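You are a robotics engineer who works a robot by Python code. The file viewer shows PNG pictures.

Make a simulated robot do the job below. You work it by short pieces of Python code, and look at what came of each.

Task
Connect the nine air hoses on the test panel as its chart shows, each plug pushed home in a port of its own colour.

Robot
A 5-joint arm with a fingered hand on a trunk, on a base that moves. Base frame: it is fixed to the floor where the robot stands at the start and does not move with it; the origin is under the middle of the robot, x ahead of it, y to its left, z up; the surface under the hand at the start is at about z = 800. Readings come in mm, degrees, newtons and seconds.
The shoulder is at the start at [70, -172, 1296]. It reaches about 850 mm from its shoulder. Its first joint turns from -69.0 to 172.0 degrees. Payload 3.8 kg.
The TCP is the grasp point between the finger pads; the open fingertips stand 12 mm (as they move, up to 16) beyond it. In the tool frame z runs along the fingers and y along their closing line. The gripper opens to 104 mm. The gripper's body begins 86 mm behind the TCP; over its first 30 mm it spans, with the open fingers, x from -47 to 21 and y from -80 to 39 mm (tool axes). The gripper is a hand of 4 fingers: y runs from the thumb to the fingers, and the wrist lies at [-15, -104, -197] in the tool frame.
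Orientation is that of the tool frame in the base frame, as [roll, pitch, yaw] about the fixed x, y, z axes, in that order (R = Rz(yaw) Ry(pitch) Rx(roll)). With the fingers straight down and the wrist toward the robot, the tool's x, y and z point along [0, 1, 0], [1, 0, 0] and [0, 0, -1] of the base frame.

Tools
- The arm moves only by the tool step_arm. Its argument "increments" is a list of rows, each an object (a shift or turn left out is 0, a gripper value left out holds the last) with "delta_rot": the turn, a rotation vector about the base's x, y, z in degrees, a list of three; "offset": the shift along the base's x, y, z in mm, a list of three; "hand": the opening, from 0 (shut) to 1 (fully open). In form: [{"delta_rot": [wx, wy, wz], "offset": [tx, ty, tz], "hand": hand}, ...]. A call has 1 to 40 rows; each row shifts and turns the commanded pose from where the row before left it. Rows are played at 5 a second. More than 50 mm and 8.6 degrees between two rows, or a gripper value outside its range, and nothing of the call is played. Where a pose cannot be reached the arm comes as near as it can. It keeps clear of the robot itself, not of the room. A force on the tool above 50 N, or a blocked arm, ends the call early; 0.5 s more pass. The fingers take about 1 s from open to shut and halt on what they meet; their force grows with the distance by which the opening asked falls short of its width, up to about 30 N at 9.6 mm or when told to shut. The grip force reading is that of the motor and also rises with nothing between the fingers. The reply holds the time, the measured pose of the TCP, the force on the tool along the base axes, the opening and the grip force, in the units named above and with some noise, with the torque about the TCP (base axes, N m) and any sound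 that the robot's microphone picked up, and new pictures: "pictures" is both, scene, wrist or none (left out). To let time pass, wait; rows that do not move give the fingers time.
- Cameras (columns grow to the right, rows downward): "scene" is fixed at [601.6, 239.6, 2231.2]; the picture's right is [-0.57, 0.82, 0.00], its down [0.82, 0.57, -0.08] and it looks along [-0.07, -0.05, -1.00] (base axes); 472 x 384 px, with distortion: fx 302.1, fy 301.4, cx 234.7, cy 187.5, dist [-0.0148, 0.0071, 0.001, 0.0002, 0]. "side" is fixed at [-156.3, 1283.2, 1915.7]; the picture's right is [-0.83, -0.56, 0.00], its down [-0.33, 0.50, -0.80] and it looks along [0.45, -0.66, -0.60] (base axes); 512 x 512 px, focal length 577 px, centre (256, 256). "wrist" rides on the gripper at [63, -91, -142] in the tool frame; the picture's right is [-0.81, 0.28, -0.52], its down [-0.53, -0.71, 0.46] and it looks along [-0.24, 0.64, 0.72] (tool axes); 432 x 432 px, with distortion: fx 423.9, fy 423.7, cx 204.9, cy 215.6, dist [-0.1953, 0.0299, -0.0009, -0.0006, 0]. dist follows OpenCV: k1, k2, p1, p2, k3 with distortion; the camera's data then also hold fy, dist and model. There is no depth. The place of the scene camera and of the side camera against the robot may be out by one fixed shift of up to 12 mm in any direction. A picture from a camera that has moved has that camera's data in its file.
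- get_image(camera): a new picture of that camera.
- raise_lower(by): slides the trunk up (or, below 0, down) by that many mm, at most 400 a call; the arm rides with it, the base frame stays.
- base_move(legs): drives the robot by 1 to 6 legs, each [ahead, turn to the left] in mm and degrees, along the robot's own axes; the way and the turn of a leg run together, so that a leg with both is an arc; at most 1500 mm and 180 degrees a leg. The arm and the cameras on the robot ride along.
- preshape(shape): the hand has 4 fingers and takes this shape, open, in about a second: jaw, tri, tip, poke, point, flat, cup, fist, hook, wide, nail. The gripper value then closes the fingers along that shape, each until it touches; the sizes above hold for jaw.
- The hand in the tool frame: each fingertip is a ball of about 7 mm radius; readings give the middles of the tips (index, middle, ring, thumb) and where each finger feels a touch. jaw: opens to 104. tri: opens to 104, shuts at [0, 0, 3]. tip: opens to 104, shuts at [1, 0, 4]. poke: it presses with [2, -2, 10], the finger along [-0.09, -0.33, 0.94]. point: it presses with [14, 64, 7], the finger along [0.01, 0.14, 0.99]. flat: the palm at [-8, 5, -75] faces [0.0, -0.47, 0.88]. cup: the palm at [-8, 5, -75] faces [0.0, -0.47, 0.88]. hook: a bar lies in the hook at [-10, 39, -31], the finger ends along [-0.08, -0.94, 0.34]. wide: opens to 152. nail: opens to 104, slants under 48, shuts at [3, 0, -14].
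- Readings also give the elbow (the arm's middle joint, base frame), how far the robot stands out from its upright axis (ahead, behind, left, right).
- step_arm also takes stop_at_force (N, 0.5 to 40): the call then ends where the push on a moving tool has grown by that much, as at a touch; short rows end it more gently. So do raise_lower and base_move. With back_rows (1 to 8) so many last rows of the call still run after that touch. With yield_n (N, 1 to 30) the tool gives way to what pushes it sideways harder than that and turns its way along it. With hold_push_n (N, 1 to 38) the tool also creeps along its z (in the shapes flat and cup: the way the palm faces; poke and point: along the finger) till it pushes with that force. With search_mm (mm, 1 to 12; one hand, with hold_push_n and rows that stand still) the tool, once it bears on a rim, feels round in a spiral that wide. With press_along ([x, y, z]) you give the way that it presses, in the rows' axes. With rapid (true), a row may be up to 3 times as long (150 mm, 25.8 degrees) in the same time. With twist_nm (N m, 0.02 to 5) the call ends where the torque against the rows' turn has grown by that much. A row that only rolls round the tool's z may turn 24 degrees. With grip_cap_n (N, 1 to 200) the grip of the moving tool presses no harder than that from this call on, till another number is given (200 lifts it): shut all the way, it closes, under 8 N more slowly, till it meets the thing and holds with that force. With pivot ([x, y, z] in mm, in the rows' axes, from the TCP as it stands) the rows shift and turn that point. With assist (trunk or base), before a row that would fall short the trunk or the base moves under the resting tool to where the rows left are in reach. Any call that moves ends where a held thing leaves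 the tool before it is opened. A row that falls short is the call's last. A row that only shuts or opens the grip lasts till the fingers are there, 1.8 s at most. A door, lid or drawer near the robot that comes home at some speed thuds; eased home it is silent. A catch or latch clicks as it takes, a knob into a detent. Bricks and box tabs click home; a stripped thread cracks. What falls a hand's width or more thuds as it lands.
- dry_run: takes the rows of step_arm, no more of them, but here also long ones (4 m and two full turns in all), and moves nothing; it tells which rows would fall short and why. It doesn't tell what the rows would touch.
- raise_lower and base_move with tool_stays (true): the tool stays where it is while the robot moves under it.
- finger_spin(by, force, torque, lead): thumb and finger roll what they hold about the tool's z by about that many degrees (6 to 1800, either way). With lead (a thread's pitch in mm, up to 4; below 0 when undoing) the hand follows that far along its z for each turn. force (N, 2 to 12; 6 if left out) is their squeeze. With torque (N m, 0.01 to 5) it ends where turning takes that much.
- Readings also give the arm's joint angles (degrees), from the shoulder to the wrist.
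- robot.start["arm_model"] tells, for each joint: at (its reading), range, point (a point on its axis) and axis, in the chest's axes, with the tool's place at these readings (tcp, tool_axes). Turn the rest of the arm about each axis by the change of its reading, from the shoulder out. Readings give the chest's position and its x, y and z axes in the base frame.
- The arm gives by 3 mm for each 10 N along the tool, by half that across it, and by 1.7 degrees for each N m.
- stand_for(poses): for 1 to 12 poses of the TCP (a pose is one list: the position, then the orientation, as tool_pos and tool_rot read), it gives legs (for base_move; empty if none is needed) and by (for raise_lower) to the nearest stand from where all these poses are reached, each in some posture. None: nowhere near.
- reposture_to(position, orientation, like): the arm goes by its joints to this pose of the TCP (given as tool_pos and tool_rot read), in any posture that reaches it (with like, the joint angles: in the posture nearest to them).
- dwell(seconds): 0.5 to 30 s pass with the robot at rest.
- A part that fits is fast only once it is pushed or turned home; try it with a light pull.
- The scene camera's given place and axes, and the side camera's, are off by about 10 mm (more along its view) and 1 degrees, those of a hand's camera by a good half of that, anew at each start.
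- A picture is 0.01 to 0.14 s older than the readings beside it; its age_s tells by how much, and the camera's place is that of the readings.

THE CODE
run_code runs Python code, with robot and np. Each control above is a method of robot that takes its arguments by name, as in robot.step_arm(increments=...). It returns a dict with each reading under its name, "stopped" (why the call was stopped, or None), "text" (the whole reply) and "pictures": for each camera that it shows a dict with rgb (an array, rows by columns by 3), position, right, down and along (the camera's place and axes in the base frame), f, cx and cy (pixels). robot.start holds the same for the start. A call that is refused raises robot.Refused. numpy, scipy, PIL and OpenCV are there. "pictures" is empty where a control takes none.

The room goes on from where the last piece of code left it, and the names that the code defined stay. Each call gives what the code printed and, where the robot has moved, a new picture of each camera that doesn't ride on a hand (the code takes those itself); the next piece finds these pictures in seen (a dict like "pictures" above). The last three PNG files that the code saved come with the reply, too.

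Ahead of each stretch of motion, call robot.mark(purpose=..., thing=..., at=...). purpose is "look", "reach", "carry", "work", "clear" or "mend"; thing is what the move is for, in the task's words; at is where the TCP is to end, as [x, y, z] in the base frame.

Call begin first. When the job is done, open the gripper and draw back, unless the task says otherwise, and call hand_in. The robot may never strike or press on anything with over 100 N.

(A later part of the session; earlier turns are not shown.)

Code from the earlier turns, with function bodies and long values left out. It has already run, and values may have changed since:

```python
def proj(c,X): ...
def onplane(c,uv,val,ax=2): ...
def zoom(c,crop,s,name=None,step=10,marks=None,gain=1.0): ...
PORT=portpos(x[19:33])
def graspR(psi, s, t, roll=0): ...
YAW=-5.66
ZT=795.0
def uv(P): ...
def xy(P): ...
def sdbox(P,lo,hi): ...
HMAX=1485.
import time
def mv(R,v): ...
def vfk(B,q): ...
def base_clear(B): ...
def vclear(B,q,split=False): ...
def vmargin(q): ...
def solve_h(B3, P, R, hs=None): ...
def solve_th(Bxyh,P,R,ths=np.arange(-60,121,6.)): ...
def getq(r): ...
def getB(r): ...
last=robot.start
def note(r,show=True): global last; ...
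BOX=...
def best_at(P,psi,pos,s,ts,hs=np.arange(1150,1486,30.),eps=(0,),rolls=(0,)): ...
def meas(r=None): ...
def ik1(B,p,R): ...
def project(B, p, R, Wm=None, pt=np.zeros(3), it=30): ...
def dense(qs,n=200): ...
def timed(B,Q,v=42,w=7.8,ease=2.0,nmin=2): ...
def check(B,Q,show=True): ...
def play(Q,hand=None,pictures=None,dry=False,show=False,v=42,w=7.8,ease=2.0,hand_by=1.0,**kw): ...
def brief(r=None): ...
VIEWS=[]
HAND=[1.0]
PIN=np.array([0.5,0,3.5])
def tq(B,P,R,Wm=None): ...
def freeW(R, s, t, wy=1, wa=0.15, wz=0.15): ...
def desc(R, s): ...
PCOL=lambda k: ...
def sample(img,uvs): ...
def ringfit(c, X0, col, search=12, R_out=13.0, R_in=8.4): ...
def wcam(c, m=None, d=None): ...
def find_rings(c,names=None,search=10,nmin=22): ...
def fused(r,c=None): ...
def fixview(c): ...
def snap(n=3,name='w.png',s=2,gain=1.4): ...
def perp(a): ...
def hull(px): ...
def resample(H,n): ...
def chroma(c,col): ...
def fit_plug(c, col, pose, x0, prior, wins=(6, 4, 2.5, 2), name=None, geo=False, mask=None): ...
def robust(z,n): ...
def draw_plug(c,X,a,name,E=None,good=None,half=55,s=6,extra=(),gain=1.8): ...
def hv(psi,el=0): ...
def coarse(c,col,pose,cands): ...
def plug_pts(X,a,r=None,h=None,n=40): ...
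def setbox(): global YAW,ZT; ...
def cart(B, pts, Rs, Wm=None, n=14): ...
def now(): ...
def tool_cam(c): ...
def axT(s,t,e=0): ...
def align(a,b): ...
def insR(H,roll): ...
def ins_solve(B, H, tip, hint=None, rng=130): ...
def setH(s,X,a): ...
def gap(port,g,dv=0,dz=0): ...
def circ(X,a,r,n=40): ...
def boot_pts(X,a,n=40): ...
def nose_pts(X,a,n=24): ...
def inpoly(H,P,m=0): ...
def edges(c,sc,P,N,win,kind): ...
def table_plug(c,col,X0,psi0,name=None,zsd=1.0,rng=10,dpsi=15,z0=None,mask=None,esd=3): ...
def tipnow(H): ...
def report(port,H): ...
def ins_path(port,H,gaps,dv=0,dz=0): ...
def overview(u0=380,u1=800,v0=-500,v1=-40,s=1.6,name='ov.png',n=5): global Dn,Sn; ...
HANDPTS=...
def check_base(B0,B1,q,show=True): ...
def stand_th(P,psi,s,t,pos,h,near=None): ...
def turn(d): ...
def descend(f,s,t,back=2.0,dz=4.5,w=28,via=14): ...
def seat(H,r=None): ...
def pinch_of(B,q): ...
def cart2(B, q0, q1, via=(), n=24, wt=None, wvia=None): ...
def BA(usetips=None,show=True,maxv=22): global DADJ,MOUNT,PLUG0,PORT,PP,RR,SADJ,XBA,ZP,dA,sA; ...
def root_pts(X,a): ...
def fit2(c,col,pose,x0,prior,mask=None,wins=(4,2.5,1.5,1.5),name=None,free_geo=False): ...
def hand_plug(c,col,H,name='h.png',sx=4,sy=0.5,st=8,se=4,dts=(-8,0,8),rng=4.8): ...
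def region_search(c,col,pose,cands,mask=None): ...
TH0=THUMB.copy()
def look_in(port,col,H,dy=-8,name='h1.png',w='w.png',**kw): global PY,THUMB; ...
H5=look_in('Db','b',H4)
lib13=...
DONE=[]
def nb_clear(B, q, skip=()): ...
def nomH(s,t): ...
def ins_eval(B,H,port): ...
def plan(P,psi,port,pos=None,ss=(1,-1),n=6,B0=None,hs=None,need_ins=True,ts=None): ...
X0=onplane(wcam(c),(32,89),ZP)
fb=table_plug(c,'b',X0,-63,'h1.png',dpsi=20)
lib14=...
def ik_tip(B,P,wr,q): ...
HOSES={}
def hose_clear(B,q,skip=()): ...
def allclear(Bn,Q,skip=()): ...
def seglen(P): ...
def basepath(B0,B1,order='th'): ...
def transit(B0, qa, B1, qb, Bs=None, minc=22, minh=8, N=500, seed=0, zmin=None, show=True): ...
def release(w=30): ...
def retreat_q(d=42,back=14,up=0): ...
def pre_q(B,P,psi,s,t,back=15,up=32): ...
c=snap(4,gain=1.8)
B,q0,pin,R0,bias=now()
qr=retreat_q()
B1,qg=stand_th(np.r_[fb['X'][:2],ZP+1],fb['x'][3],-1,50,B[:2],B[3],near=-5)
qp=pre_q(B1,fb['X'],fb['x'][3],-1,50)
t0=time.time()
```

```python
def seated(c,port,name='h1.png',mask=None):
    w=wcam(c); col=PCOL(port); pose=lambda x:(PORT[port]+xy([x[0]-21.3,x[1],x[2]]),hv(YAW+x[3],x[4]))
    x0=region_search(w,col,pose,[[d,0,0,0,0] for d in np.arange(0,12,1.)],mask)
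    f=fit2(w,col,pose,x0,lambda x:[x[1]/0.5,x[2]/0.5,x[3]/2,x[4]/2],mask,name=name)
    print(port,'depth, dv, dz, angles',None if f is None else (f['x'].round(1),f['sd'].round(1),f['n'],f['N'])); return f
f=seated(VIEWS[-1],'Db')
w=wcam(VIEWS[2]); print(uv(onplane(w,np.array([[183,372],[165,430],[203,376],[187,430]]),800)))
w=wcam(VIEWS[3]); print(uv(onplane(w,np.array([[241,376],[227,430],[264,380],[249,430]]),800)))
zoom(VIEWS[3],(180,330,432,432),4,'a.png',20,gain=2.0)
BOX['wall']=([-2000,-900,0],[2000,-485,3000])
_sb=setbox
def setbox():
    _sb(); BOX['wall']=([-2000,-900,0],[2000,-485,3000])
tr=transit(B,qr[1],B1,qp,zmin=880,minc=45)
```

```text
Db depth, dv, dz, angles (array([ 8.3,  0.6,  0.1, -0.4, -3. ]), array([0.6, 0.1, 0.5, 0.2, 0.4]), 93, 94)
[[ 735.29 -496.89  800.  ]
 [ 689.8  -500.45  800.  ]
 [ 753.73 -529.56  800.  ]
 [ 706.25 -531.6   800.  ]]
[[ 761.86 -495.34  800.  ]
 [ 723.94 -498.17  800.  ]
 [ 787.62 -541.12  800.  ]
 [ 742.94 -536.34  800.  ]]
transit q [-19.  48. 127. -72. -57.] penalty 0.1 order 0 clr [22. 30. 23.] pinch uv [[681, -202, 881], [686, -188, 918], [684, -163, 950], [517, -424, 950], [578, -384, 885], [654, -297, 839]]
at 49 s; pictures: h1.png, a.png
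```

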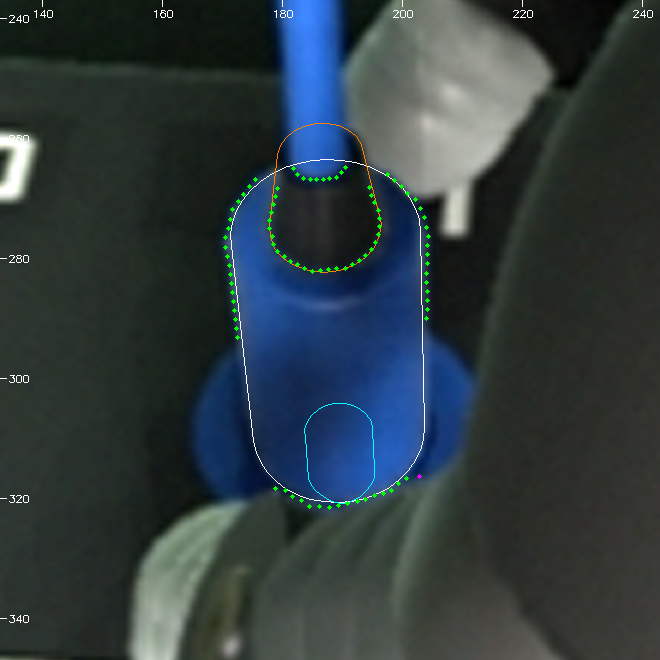

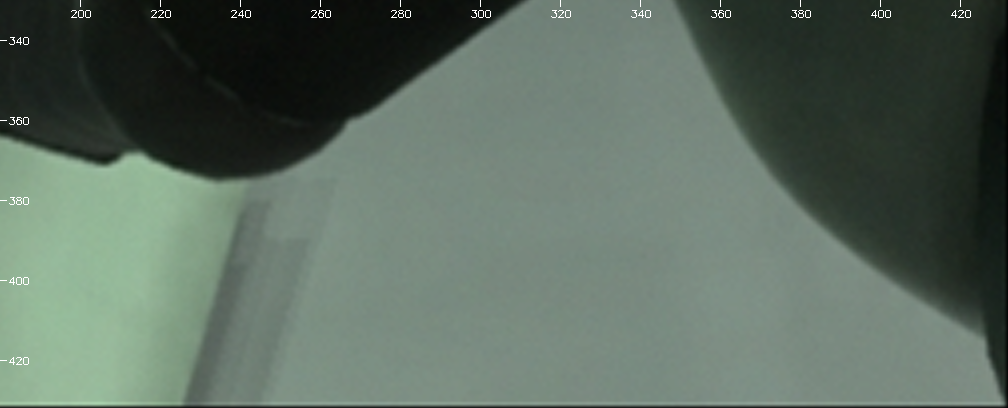

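```python
def setbox():
    _sb(); BOX['wall']=([-2000,-900,0],[2000,-495,3000])
setbox()
def move_stand(B1,order=0):
    def th():
        d=B1[2]-getB(last)[2]
        if abs(d)>0.4: turn(d)
    def hh():
        d=B1[3]-getB(last)[3]
        if abs(d)>2: note(robot.raise_lower(by=round(float(d),1)),False)
    for f in ((th,hh) if order==0 else (hh,th)):
        f()
        if last['stopped']: print('STOPPED',last['text']); raise RuntimeError('stand move stopped')
def safe_play(Q,minc=5,mina=18,**kw):
    B=getB(last); ch,ca,cn,P=allclear(np.tile(B,(len(Q),1)),Q)
    print(f'  path clr hand {ch.min():.0f} arm {ca.min():.0f} plugs/hoses {cn.min():.0f} margin {vmargin(Q).min():.0f}',P[[0,len(P)//4,len(P)//2,3*len(P)//4,-1]].round(0).astype(int).tolist())
    if ch.min()<min(minc,ch[0]-1,ch[-1]-1) or ca.min()<min(mina,ca[0]-1): raise RuntimeError('path not clear')
    r=play(Q,**kw)
    if r['stopped']: print(r['text']); raise RuntimeError('stopped')
    return r
def go_pre(P,psi,s,t,B1,tr,qr,thing,w=28,purpose='reach'):
    q0=getq(last); same=np.abs(B1-getB(last)).max()<0.5; qp=pre_q(B1,P,psi,s,t)
    robot.mark(purpose=purpose,thing=thing,at=list(np.round(P,0)))
    if same: safe_play(dense([q0,*qr,*([tr[1]] if min(np.abs(tr[1]-qp).max(),np.abs(tr[1]-qr[-1]).max())>3 else []),qp]),hand=w/104)
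    else:
        safe_play(dense([q0,*qr,*([tr[1]] if not len(qr) or np.abs(tr[1]-qr[-1]).max()>1 else [])]),hand=w/104); move_stand(B1,tr[3])
        B=getB(last); qp=pre_q(B,P,psi,s,t)
        if np.abs(qp-getq(last)).max()>2.5: safe_play(dense([getq(last),qp]))
    brief(); return snap(4,gain=1.7)
c=go_pre(fb['X'],fb['x'][3],-1,50,B1,tr,qr,'blue air hose, second plug')
f=table_plug(c,'b',fb['X'],fb['x'][3],'h1.png',rng=7.5)
```

```text
path clr hand 3 arm 95 plugs/hoses 0 margin 17 [[729, -225, 872], [699, -211, 877], [675, -195, 887], [673, -184, 914], [684, -163, 950]]
  path clr hand 27 arm 40 plugs/hoses 31 margin 16 [[515, -422, 950], [545, -408, 916], [578, -383, 884], [615, -345, 858], [654, -297, 839]]
t 55.4 tcp uv [ 652.6 -296.6  840.9] B [ 108.7   13.    -6.1 1294.7] q [ -0.5  16.2  99.  -41.1 -44.1] F uv [-0.6  0.5 -0.4] w 28.1 gf 0.0 bias [ 0.  -1.4 -0.5] [ 0.  -0.1  0.1] stopped None
on bench [ 661.47 -308.3   806.85] [-60.28   0.13] sd [1.46 0.91 0.78 0.39 0.34] 121 121 0.21
at 55 s; pictures: scene, side, w.png, h1.png
```

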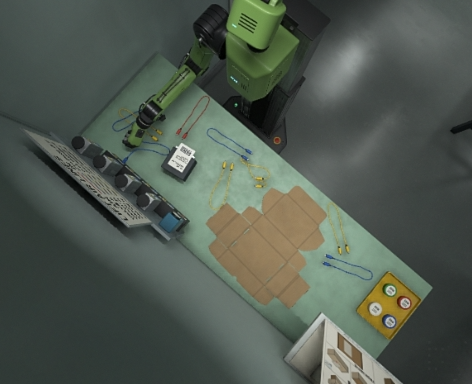

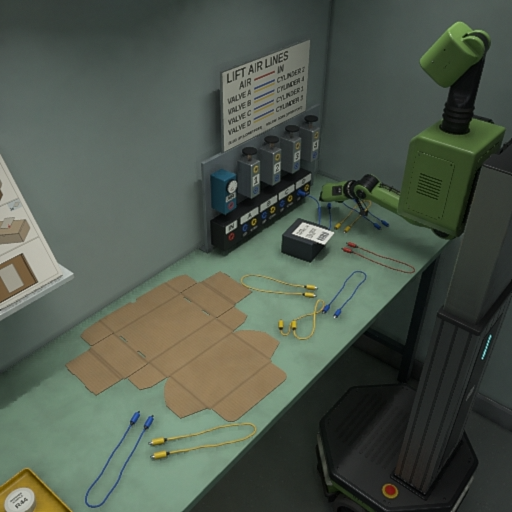

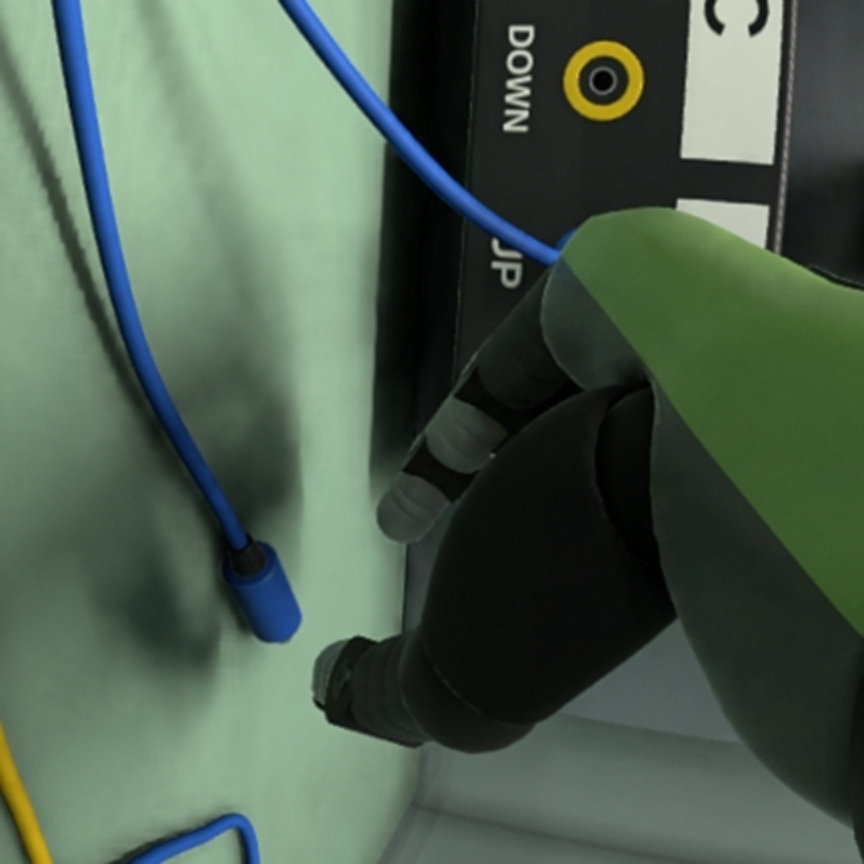

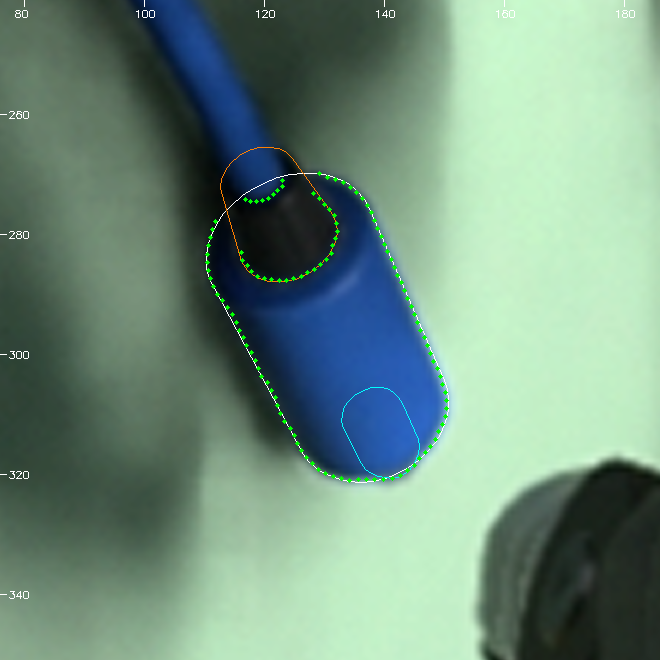

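```python
def pinch(f,s,t,col,back=1.5,w=None,push=4,zt=0):
    Q=descend(f,s,t,back=back,dz=3.0+zt); play(Q,hand=None if w is None else w/104,v=18)
    r=note(robot.step_arm(increments=[{}]*3,hold_push_n=push,press_along=[0,0,-1],grip_cap_n=200),False); print('pressed',r['ft_force'],'pinch z',(now()[2]+now()[4])[2].round(1),r.get('touch'))
    r=note(robot.step_arm(increments=[{'hand':0.0}],hold_push_n=push,press_along=[0,0,-1]),False); HAND[0]=0; brief(); print(r.get('touch'),r['fingertips'])
    c=snap(4,gain=2.2); p,R=c['p'],c['R']; Hg=setH(s,R.T@(np.r_[f['X'][:2],ZP+zt]-p),R.T@hv(f['x'][3])); Hg['X'][1]=-0.5; print('expected in hand',Hg['X'],round(Hg['t'],1),round(Hg['e'],1))
    return Hg
Hg=pinch(f,-1,50,'b')
PY=-0.5; H=hand_plug(VIEWS[-1],'b',Hg,'h1.png',st=2,se=2,dts=(0,))
if H: seat(H)
```

```text
pinch pose [-60.3  50.4  -0. ] [  0.51  15.88  91.17 -33.68 -44.96] {'table_hand': 15}
path: hand clr 17 (at 0.99) arm 100 tcp 13 joint margin 39; tcp uv [[652, -295, 841], [654, -297, 838], [656, -299, 835], [657, -301, 832], [658, -302, 828], [658, -303, 824], [659, -304, 821], [659, -304, 817]] [ 659. -304.  813.]
pressed [-0.5, -0.9, 3.4] pinch z 807.3 [[3.2, 23.0, 12.5], None, None, [2.7, -25.8, 11.6]]
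t 58.3 tcp uv [ 660.9 -303.4  810.7] B [ 108.9   11.9   -6.1 1296.3] q [  0.5  15.7  90.8 -33.  -45. ] F uv [0.7 0.1 4.8] w 10.0 gf 0.1 bias [ 0.9  0.4 -0.2] [ 0.1 -0.1  0. ] stopped None
[[3.2, 16.7, 12.8], None, None, [3.0, -17.0, 12.2]] [[-0.3, 15.4, 5.6], [-8.9, -3.8, -47.5], [-24.9, -6.7, -55.4], [0.4, -14.9, 2.7]]
expected in hand [ 0.38 -0.5   5.92] 50.4 -0.1
in hand [-0.23 -0.5   5.02 50.57 -0.15] sd [0.37 0.46 0.82 0.48 1.  ] 66 66 0.22
plug centre from the tips middle: along 0.9, outward 0.3; tips apart 30.4 w 10.0 gf 0.1 [[3.2, 16.7, 12.8], None, None, [3.0, -17.0, 12.2]]
at 58 s; pictures: scene, side, w.png, h1.png
```

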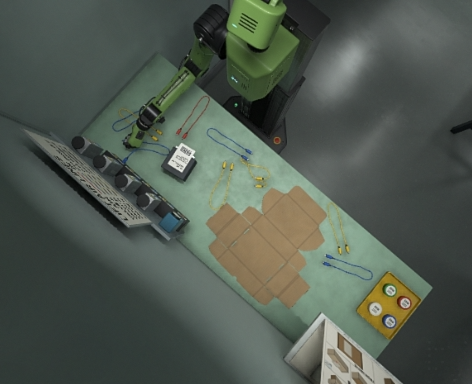

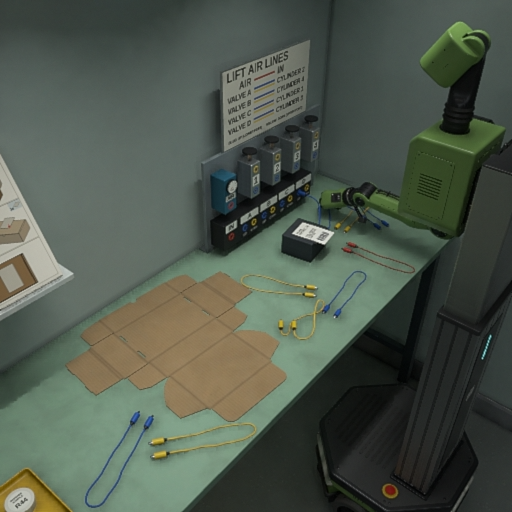

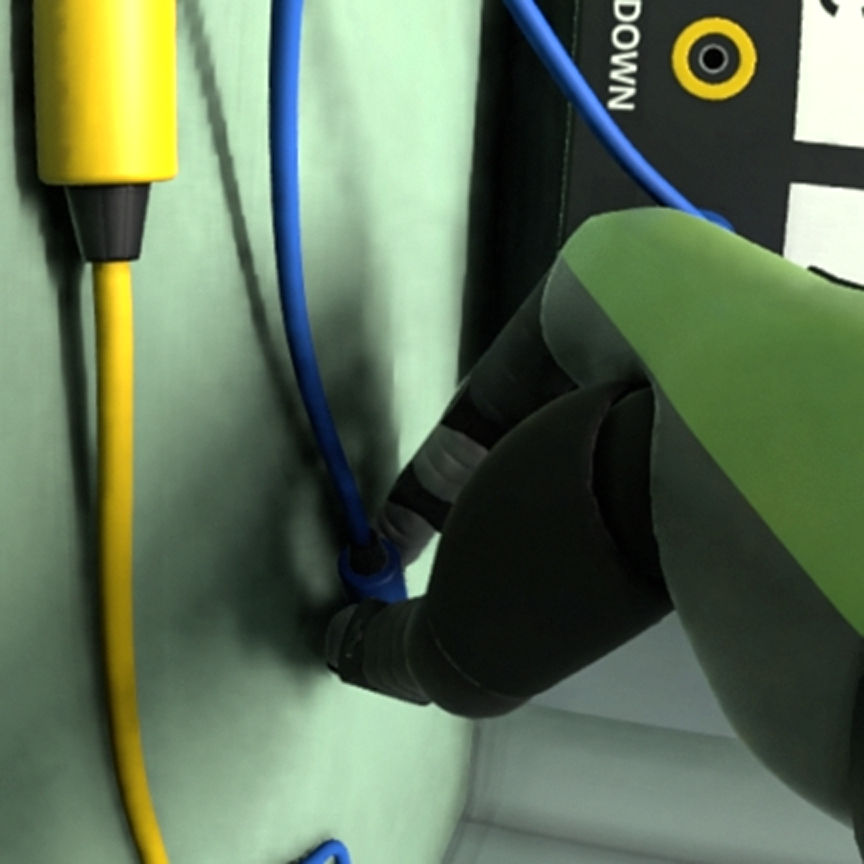

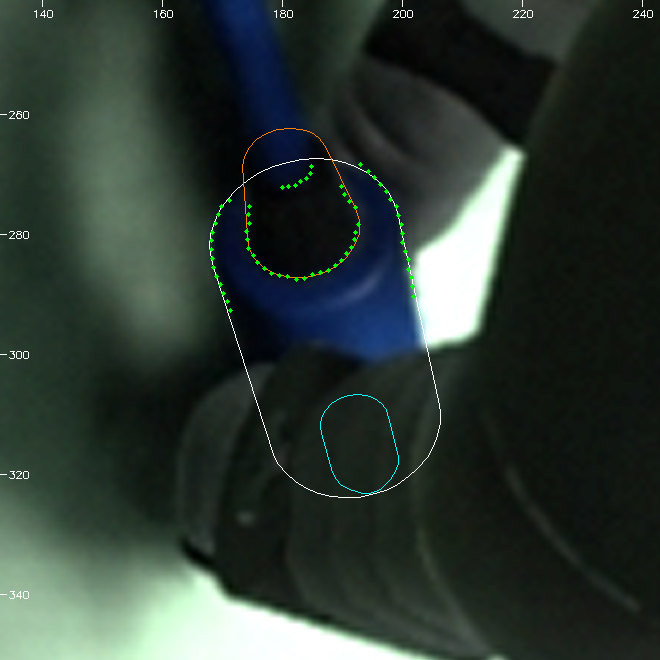

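```python
r=note(robot.step_arm(increments=[{'hand':0.0},{},{}],hold_push_n=4,press_along=[0,0,-1]),False); brief(); print(r.get('touch'),r['fingertips'])
c=snap(4,gain=2.2,name=None); H=hand_plug(c,'b',Hg,'h1.png',st=2,se=2,dts=(0,))
if H: seat(H)
B,q0,pin,R0,bias=now(); print(ins_eval(B,Hg,'3b'))
```

```text
t 59.5 tcp uv [ 661.  -303.9  810.8] B [ 108.3   11.9   -6.1 1296.3] q [  0.5  15.8  90.7 -32.9 -45. ] F uv [ 0.3 -0.4  5. ] w 4.0 gf 30.2 bias [1.8 1.1 0.1] [ 0.2 -0.1  0.1] stopped None
[[1.4, 8.0, 5.7], None, None, [-0.2, -5.5, 2.9]] [[1.0, 10.9, 4.5], [-8.8, -3.1, -54.8], [-24.5, -6.8, -62.4], [-0.9, -9.4, 2.1]]
in hand [ 0.1  -0.45  4.68 50.29 -2.46] sd [0.36 0.46 0.8  0.65 0.84] 56 56 0.2
plug centre from the tips middle: along 1.1, outward 0.9; tips apart 20.5 w 4.0 gf 30.2 [[1.4, 8.0, 5.7], None, None, [-0.2, -5.5, 2.9]]
[{'roll': -51, 'q': array([  25.,    1.,  104.,  -91., -127.]), 'm': 20, 'ch': 29, 'ca': 122, 'nb': 63}]
at 60 s; pictures: scene, side, h1.png
```

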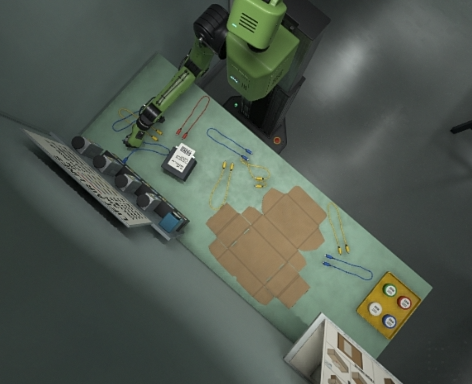

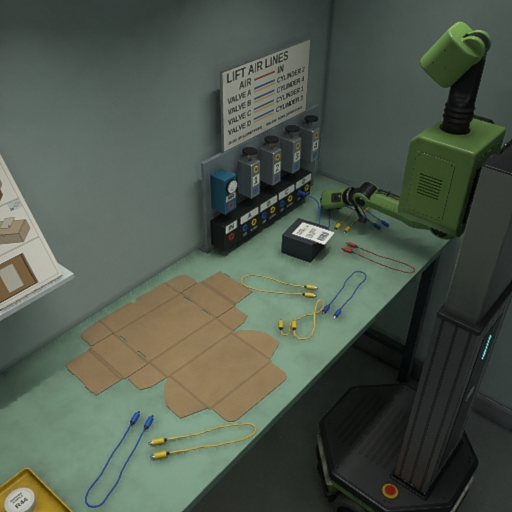

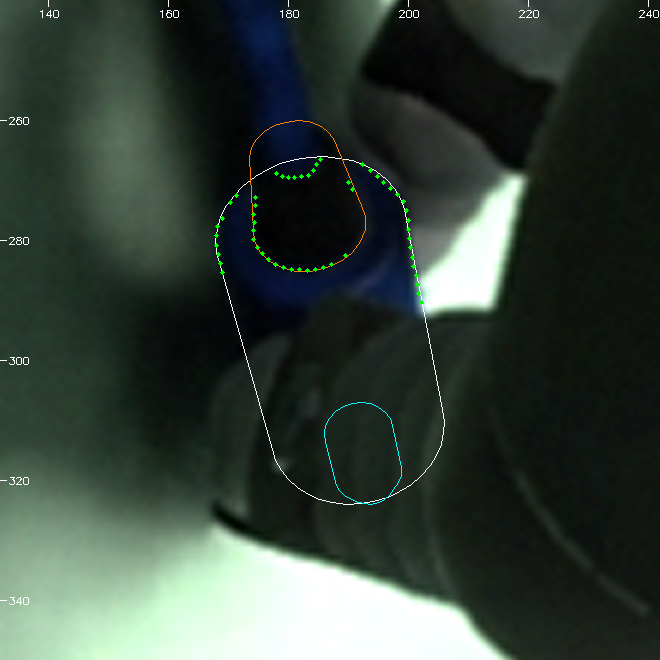

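```python
def carry(H,port,thing,g=42,via=None,cap=15,lift=22,hint=None,wt=(0.1,1),wvia=None,v=32):
    B,q0,pin,R0,bias=now(); o=ins_solve(B,H,gap(port,g)-bias,hint=hint); o.sort(key=lambda o:np.abs(o[1]-q0).max()); ro,qi=o[0]; Pe=pinch_of(B,qi)
    if via is None: m=uv((pin+Pe)/2); via=[xy([min(m[0],uv(Pe)[0]-20),m[1],max(m[2]+10,ZT+55)])]
    vs=([pin-R0[:,2]*lift*0.4+[0,0,lift*0.75]] if lift else [])+list(via)
    Q=cart2(B,q0,qi,vs,wt=wt,wvia=wvia); robot.mark(purpose='carry',thing=thing,at=list(gap(port,g+25).round(0))); print('roll',round(ro),qi)
    return safe_play(Q,v=v,grip_cap_n=cap)
def approach(port,H,g=4,dv=0,dz=0):
    T,a=tipnow(H); g0=-uv(T-PORT[port])[0]; return play(ins_path(port,H,[(g0+g)/2,g],dv,dz),v=16,grip_cap_n=200)
carry(H,'3b','blue air hose plug to cylinder 3 blue port'); brief()
H=look_in('3b','b',H,dy=0,st=2,se=2); VIEWS[-1]['rings']=VIEWS[-1]['rg']
```

```text
roll -53 [  18.89    1.08  115.01  -97.87 -128.91]
  path clr hand -4 arm 97 plugs/hoses 29 margin 17 [[661, -307, 808], [656, -288, 857], [658, -257, 901], [664, -228, 945], [678, -199, 987]]
t 62.4 tcp uv [ 675.3 -196.9  985. ] B [ 109.2   12.2   -6.1 1295.3] q [  18.6    1.1  115.   -97.6 -128.8] F uv [-0.4  0.9 -0.3] w 5.1 gf 6.8 bias [-0.3 -0.2 -0.7] [0.1 0.1 0. ] stopped None
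in hand [ 0.54 -0.66  6.4  50.41 -2.38] sd [0.37 0.53 0.92 0.41 0.93] 69 69 0.26
rings {'Cy': ([0.3, -0.3], np.float64(12.2), 43), '3b': ([0.7, 0.0], np.float64(11.45), 43), 'Dy': ([0.6, -0.4], np.float64(12.02), 48)}
plug centre from the tips middle: along 2.1, outward 1.3; tips apart 23.5 w 5.1 gf 6.8 [[2.0, 5.8, 4.6], None, None, [1.2, -7.3, 4.6]]
nose-port uv [-42.1  -1.8  -4.2] axis off deg [-0.1 -0.2]
at 63 s; pictures: scene, side, w.png, h1.png
```

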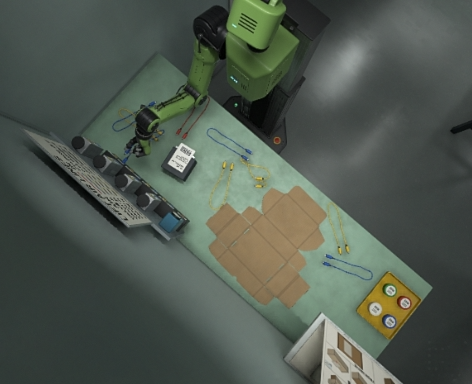

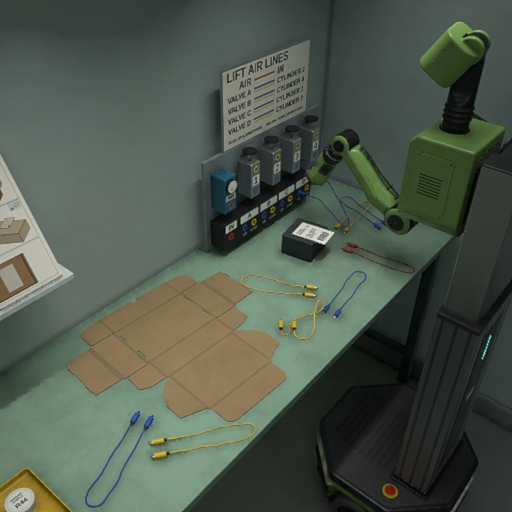

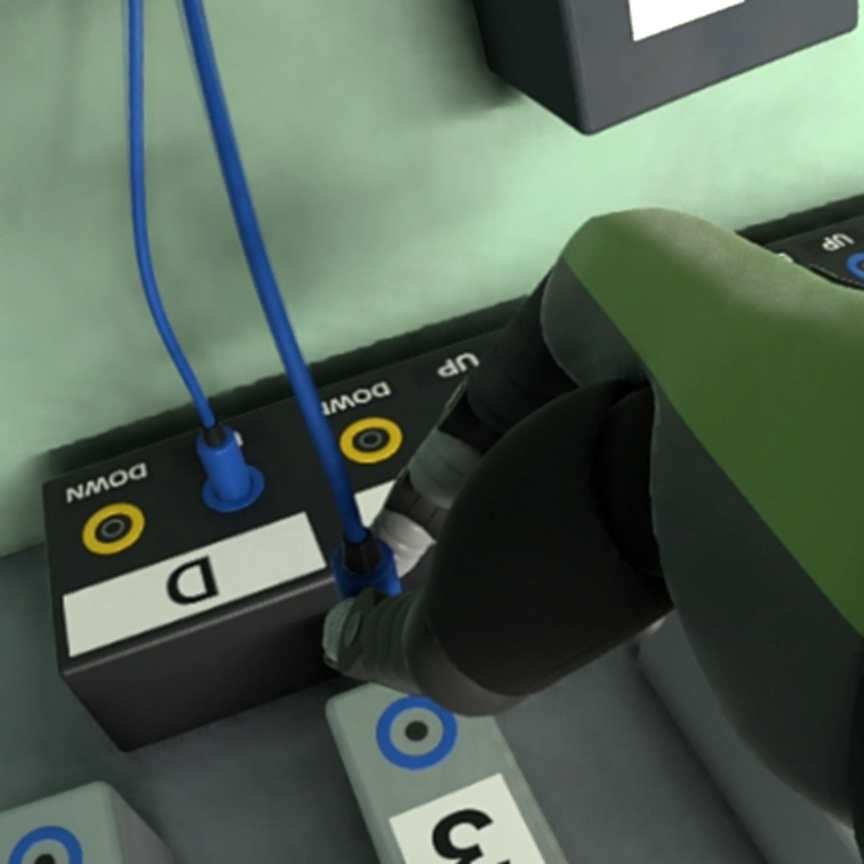

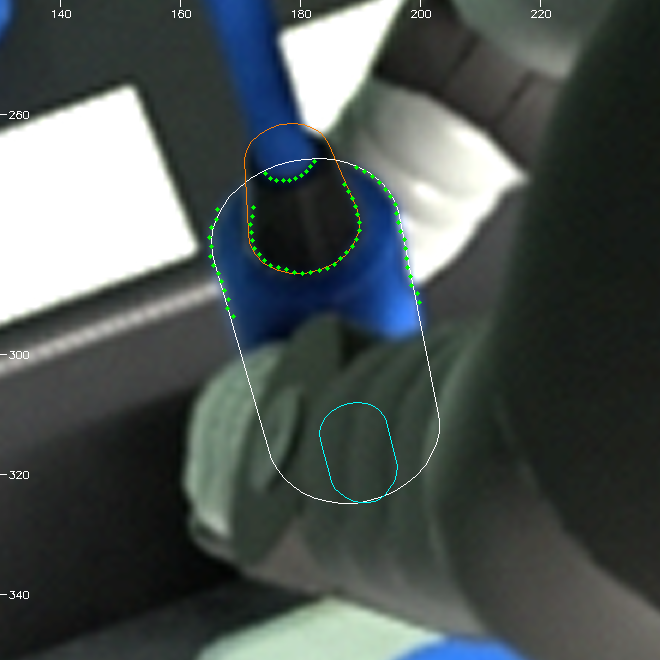

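```python
approach('3b',H,dv=0.5); brief(); H=look_in('3b','b',H,dy=0,st=2,se=2)
```

```text
t 64.5 tcp uv [ 714.  -196.3  989.8] B [ 109.3   12.2   -6.1 1295.4] q [  24.2    0.8  106.7  -94.9 -128.8] F uv [ 0.1 -0.1 -0.2] w 4.3 gf 12.9 bias [ 0.3 -1.1  0.3] [ 0.1 -0.   0.1] stopped None
in-hand fit failed
rings {'Cb': ([-0.6, 0.8], np.float64(12.0), 38), 'Cy': ([-1.5, 0.4], np.float64(12.67), 22), 'Dy': ([-0.5, 0.2], np.float64(12.07), 45)}
at 66 s; pictures: scene, side, w.png
```

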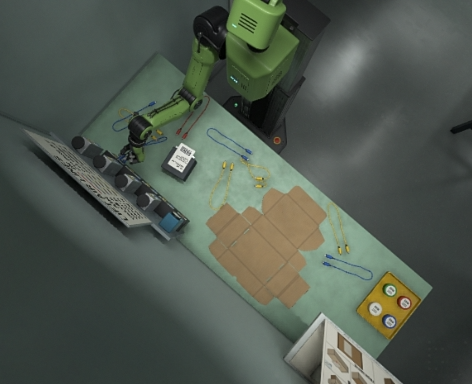

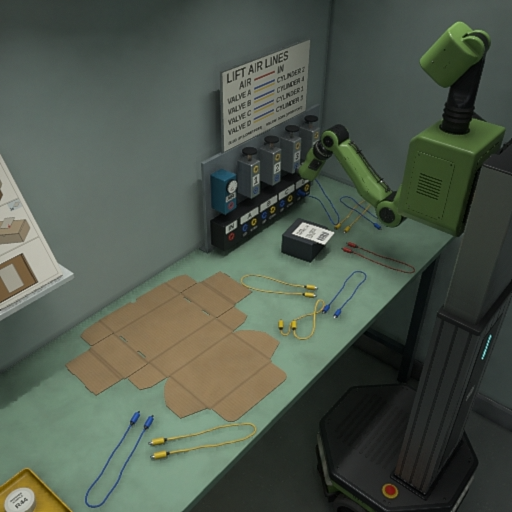

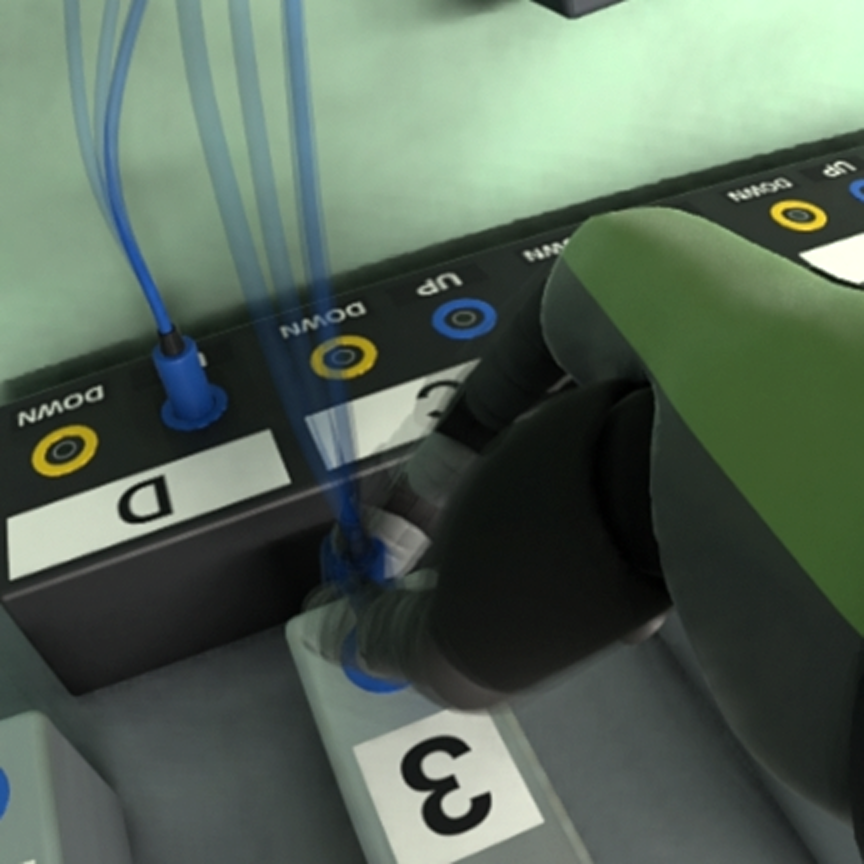

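```python
c=snap(2,gain=1.6); r=robot.dry_run(increments=[{}]); print(r['text']); overview()
```

```text
every row is in reach
fingertips at the last pose, as now bent (base frame): [[694.0, -261.0, 979.0], [655.0, -227.0, 1020.0], [661.0, -216.0, 1032.0], [689.0, -276.0, 995.0]]
at 66 s; pictures: scene, side, w.png, ov.png
```

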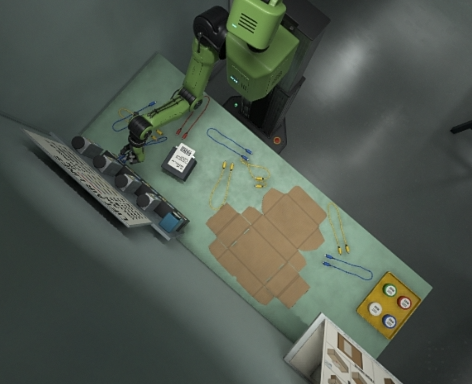

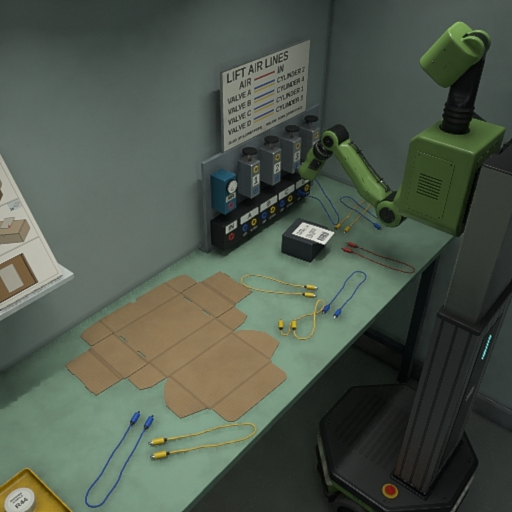

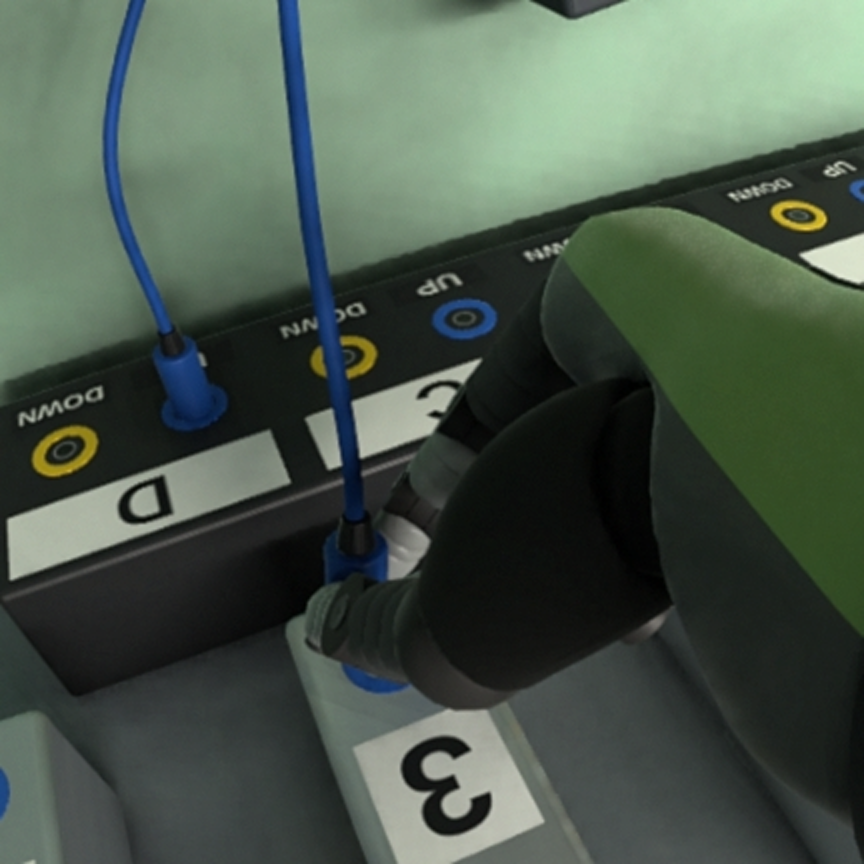

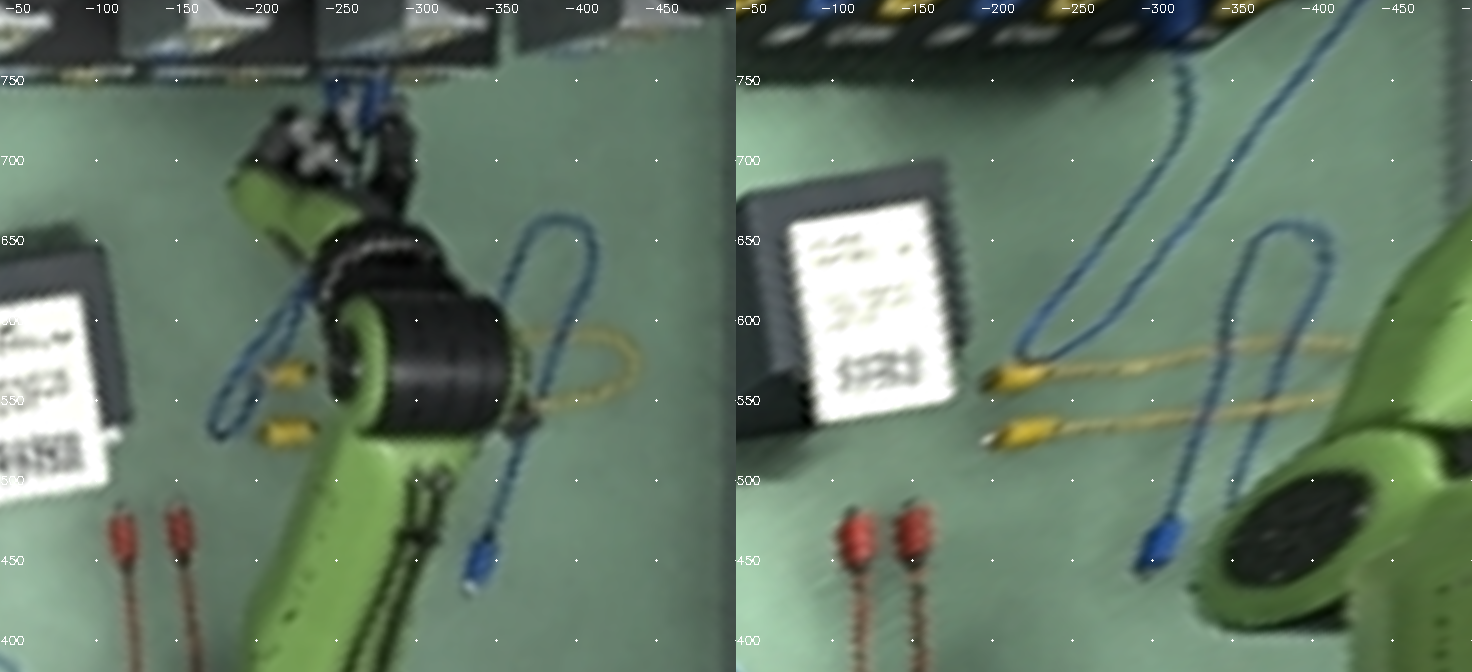

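```python
Hp=setH(-1,[3.5,-0.5,5],axT(-1,51,-5)); THUMB=TH0+[-6,-8]; PY=-0.3
H=hand_plug(c,'b',Hp,'h1.png',sy=0.8); THUMB=TH0; report('3b',H)
r=robot.dry_run(increments=[{}]); p,R=meas(); ft=(np.array(r['fingertips at the last pose, as now bent (base frame)'])-p)@R; print(ft)
c['rg']=find_rings(c); print({k:(uv(f['X']-PORT[k])[1:].round(1).tolist(),round(f['rad'],2),f['n']) for k,f in c['rg'].items()})
```

```text
in hand [  4.14  -0.29   7.27  56.04 -12.37] sd [0.44 0.69 1.17 0.54 1.46] 54 55 0.42
nose-port uv [-5.8 -7.2 -0.4] axis off deg [-10.5   4.3]
[[  0.35  11.39   3.97]
 [ -9.94  -0.67 -60.11]
 [-25.67  -3.26 -66.96]
 [  4.99 -10.54   2.03]]
{'Ay': ([-1.5, 1.6], np.float64(12.62), 23), 'Cb': ([-0.6, 1.0], np.float64(12.05), 41), 'Cy': ([-0.5, 0.5], np.float64(11.87), 25), 'Dy': ([-0.4, 0.4], np.float64(12.09), 44)}
at 66 s; pictures: scene, side, h1.png
```

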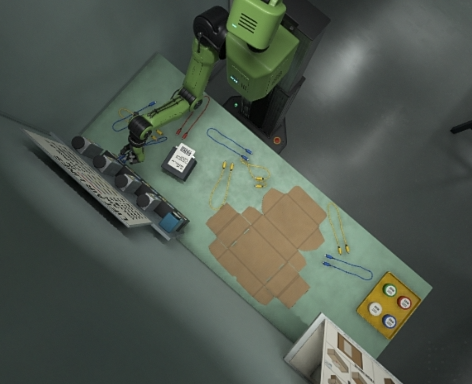

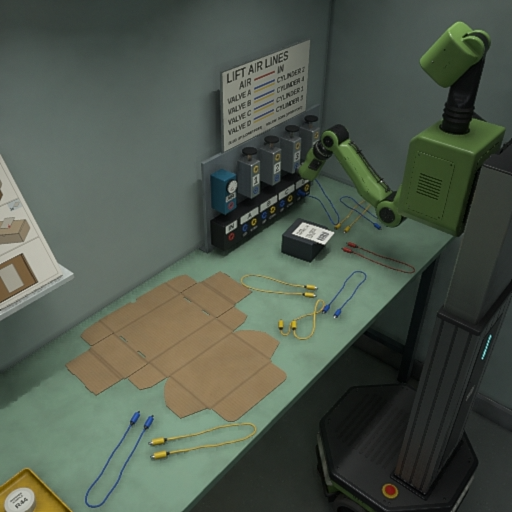

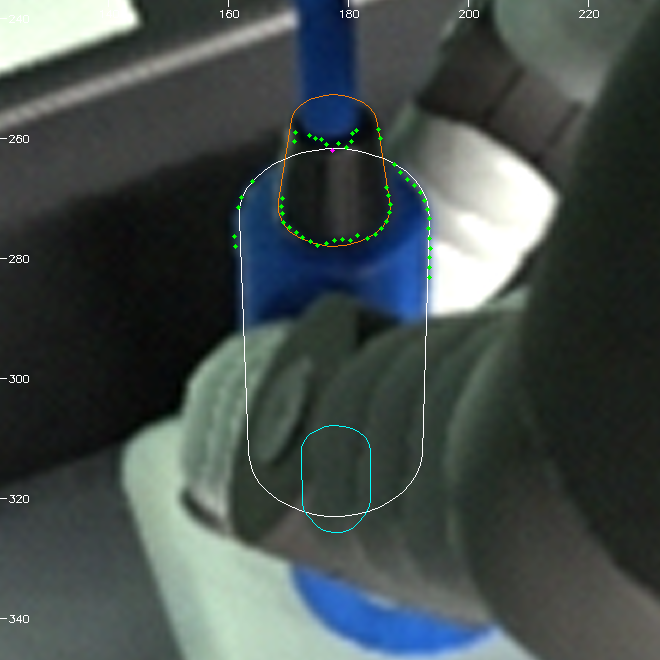

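```python
H=setH(-1,[3.9,-0.5,5.8],axT(-1,55,-10))
B,q0,pin,R0,bias=now(); Q=ins_path('3b',H,[5],dv=0.3); check(B,Q)
r=play(Q,v=8,w=4,grip_cap_n=22); brief(); print(r['fingertips'],r.get('touch'))
def tipgeo(r=None):
    ft=np.array((r or last)['fingertips']); return ft[0],ft[3]
def look_in(port,col,H,name='h1.png',w='w.png',n=3,**kw):
    global THUMB,PY
    c=snap(n,gain=1.6,name=w); wt=tool_cam(c); ti,th=tipgeo(); sh=proj(wt,th)-proj(wt,np.array([0.3,-12,3.3])); THUMB=TH0+np.clip(sh,-10,6)+[0,-1]
    t_=last.get('touch'); PY=0.7*(t_[0][1]+t_[3][1])/2 if t_ and t_[0] and t_[3] else -0.5
    Hn=hand_plug(c,col,H,name,**{'sy':0.6,**kw}); THUMB=TH0
    c['rg']=find_rings(c); print('rings',{k:(uv(f['X']-PORT[k])[1:].round(1).tolist(),round(float(f['rad']),2),f['n']) for k,f in c['rg'].items() if f['n']>30})
    if Hn:
        seat(Hn); d=th-ti; print('   e from the tips %.1f'%np.degrees(np.arctan2(d@axT(Hn['s'],Hn['t']),-d[1]))); 
        if port: report(port,Hn)
    return Hn
H1=look_in('3b','b',H)
```

```text
path: hand clr 40 (at 0.00) arm 125 tcp 29 joint margin 16; tcp uv [[714, -195, 990], [714, -195, 990], [714, -195, 990], [714, -194, 990], [714, -194, 990], [714, -194, 990], [714, -193, 990], [714, -193, 990]] [ 714. -192.  990.]
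t 67.5 tcp uv [ 714.3 -191.3  990.2] B [ 109.2   12.2   -6.1 1295.4] q [  25.5    0.6  105.9  -98.5 -138.8] F uv [ 0.3  0.5 -0.7] w 4.4 gf 9.5 bias [-0.3 -0.  -1.2] [-0.1 -0.   0.1] stopped None
[[0.7, 10.3, 4.5], [-9.2, -2.5, -59.3], [-25.5, -3.7, -66.8], [0.7, -12.4, 2.5]] [[0.6, 7.1, 4.6], None, None, [1.5, -6.9, 3.4]]
in hand [ 1.12 -0.14  7.85 53.62 -5.44] sd [0.38 0.53 0.94 0.42 1.07] 68 68 0.26
rings {'Dy': ([0.7, 0.2], 12.1, 40)}
plug centre from the tips middle: along 3.2, outward 2.9; tips apart 22.8 w 4.4 gf 9.5 [[0.6, 7.1, 4.6], None, None, [1.5, -6.9, 3.4]]
   e from the tips -4.1
nose-port uv [-2.1  5.  -1. ] axis off deg [ 3.7 -2.9]
at 68 s; pictures: scene, side, w.png, h1.png
```

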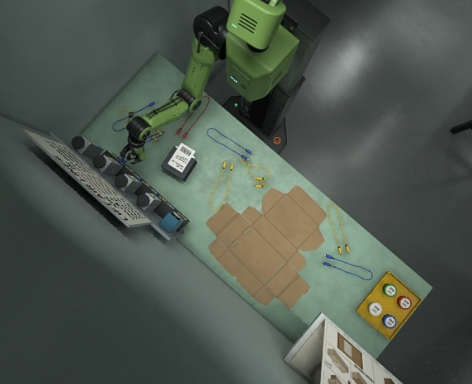

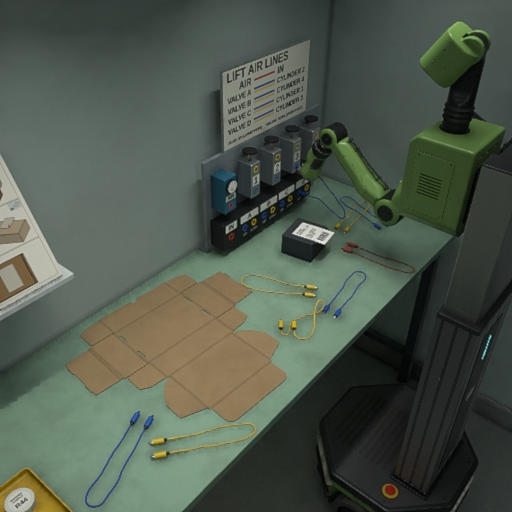

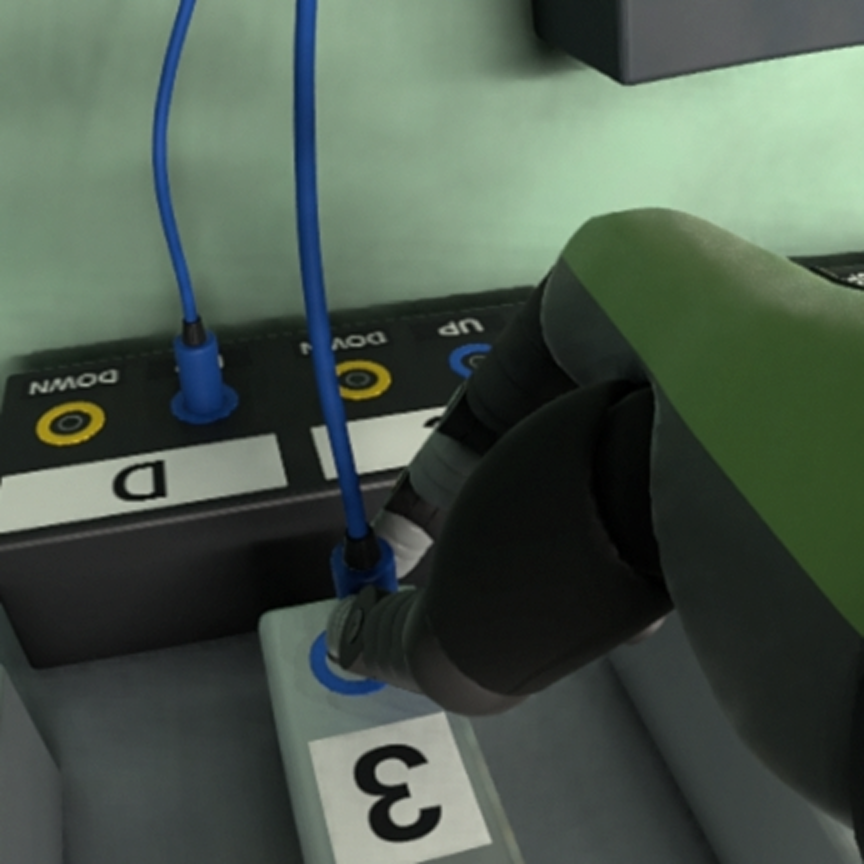

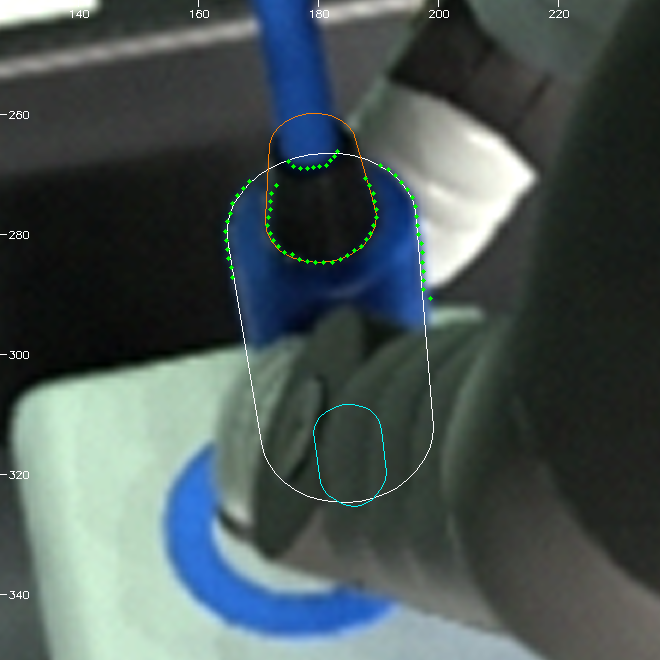

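```python
H=setH(-1,[1.3,-0.5,7.0],axT(-1,53.2,-4.5))
Q=ins_path('3b',H,[3.5],dv=0.0); r=play(Q,v=8,w=4); brief(); H1=look_in('3b','b',H,st=2,se=2)
```

```text
t 68.8 tcp uv [ 713.6 -194.1  989.8] B [ 109.1   12.3   -6.1 1295.4] q [  23.8    0.8  107.2  -94.8 -133.2] F uv [-0.   0.3  0.4] w 4.4 gf 10.1 bias [-0.2  0.2 -1.1] [ 0.1  0.1 -0.1] stopped None
in hand [ 1.13 -0.15  7.71 53.19 -5.2 ] sd [0.37 0.53 0.93 0.41 0.96] 66 66 0.22
rings {'Cb': ([0.4, -0.3], 11.69, 31), 'Cy': ([-0.3, 0.0], 12.52, 33), 'Dy': ([0.5, -0.2], 12.09, 43)}
plug centre from the tips middle: along 3.0, outward 2.9; tips apart 22.8 w 4.4 gf 10.1 [[1.4, 7.3, 4.5], None, None, [0.5, -7.1, 3.9]]
   e from the tips -4.0
nose-port uv [-3.   0.3 -0.1] axis off deg [-0.5  0.5]
at 69 s; pictures: scene, side, w.png, h1.png
```

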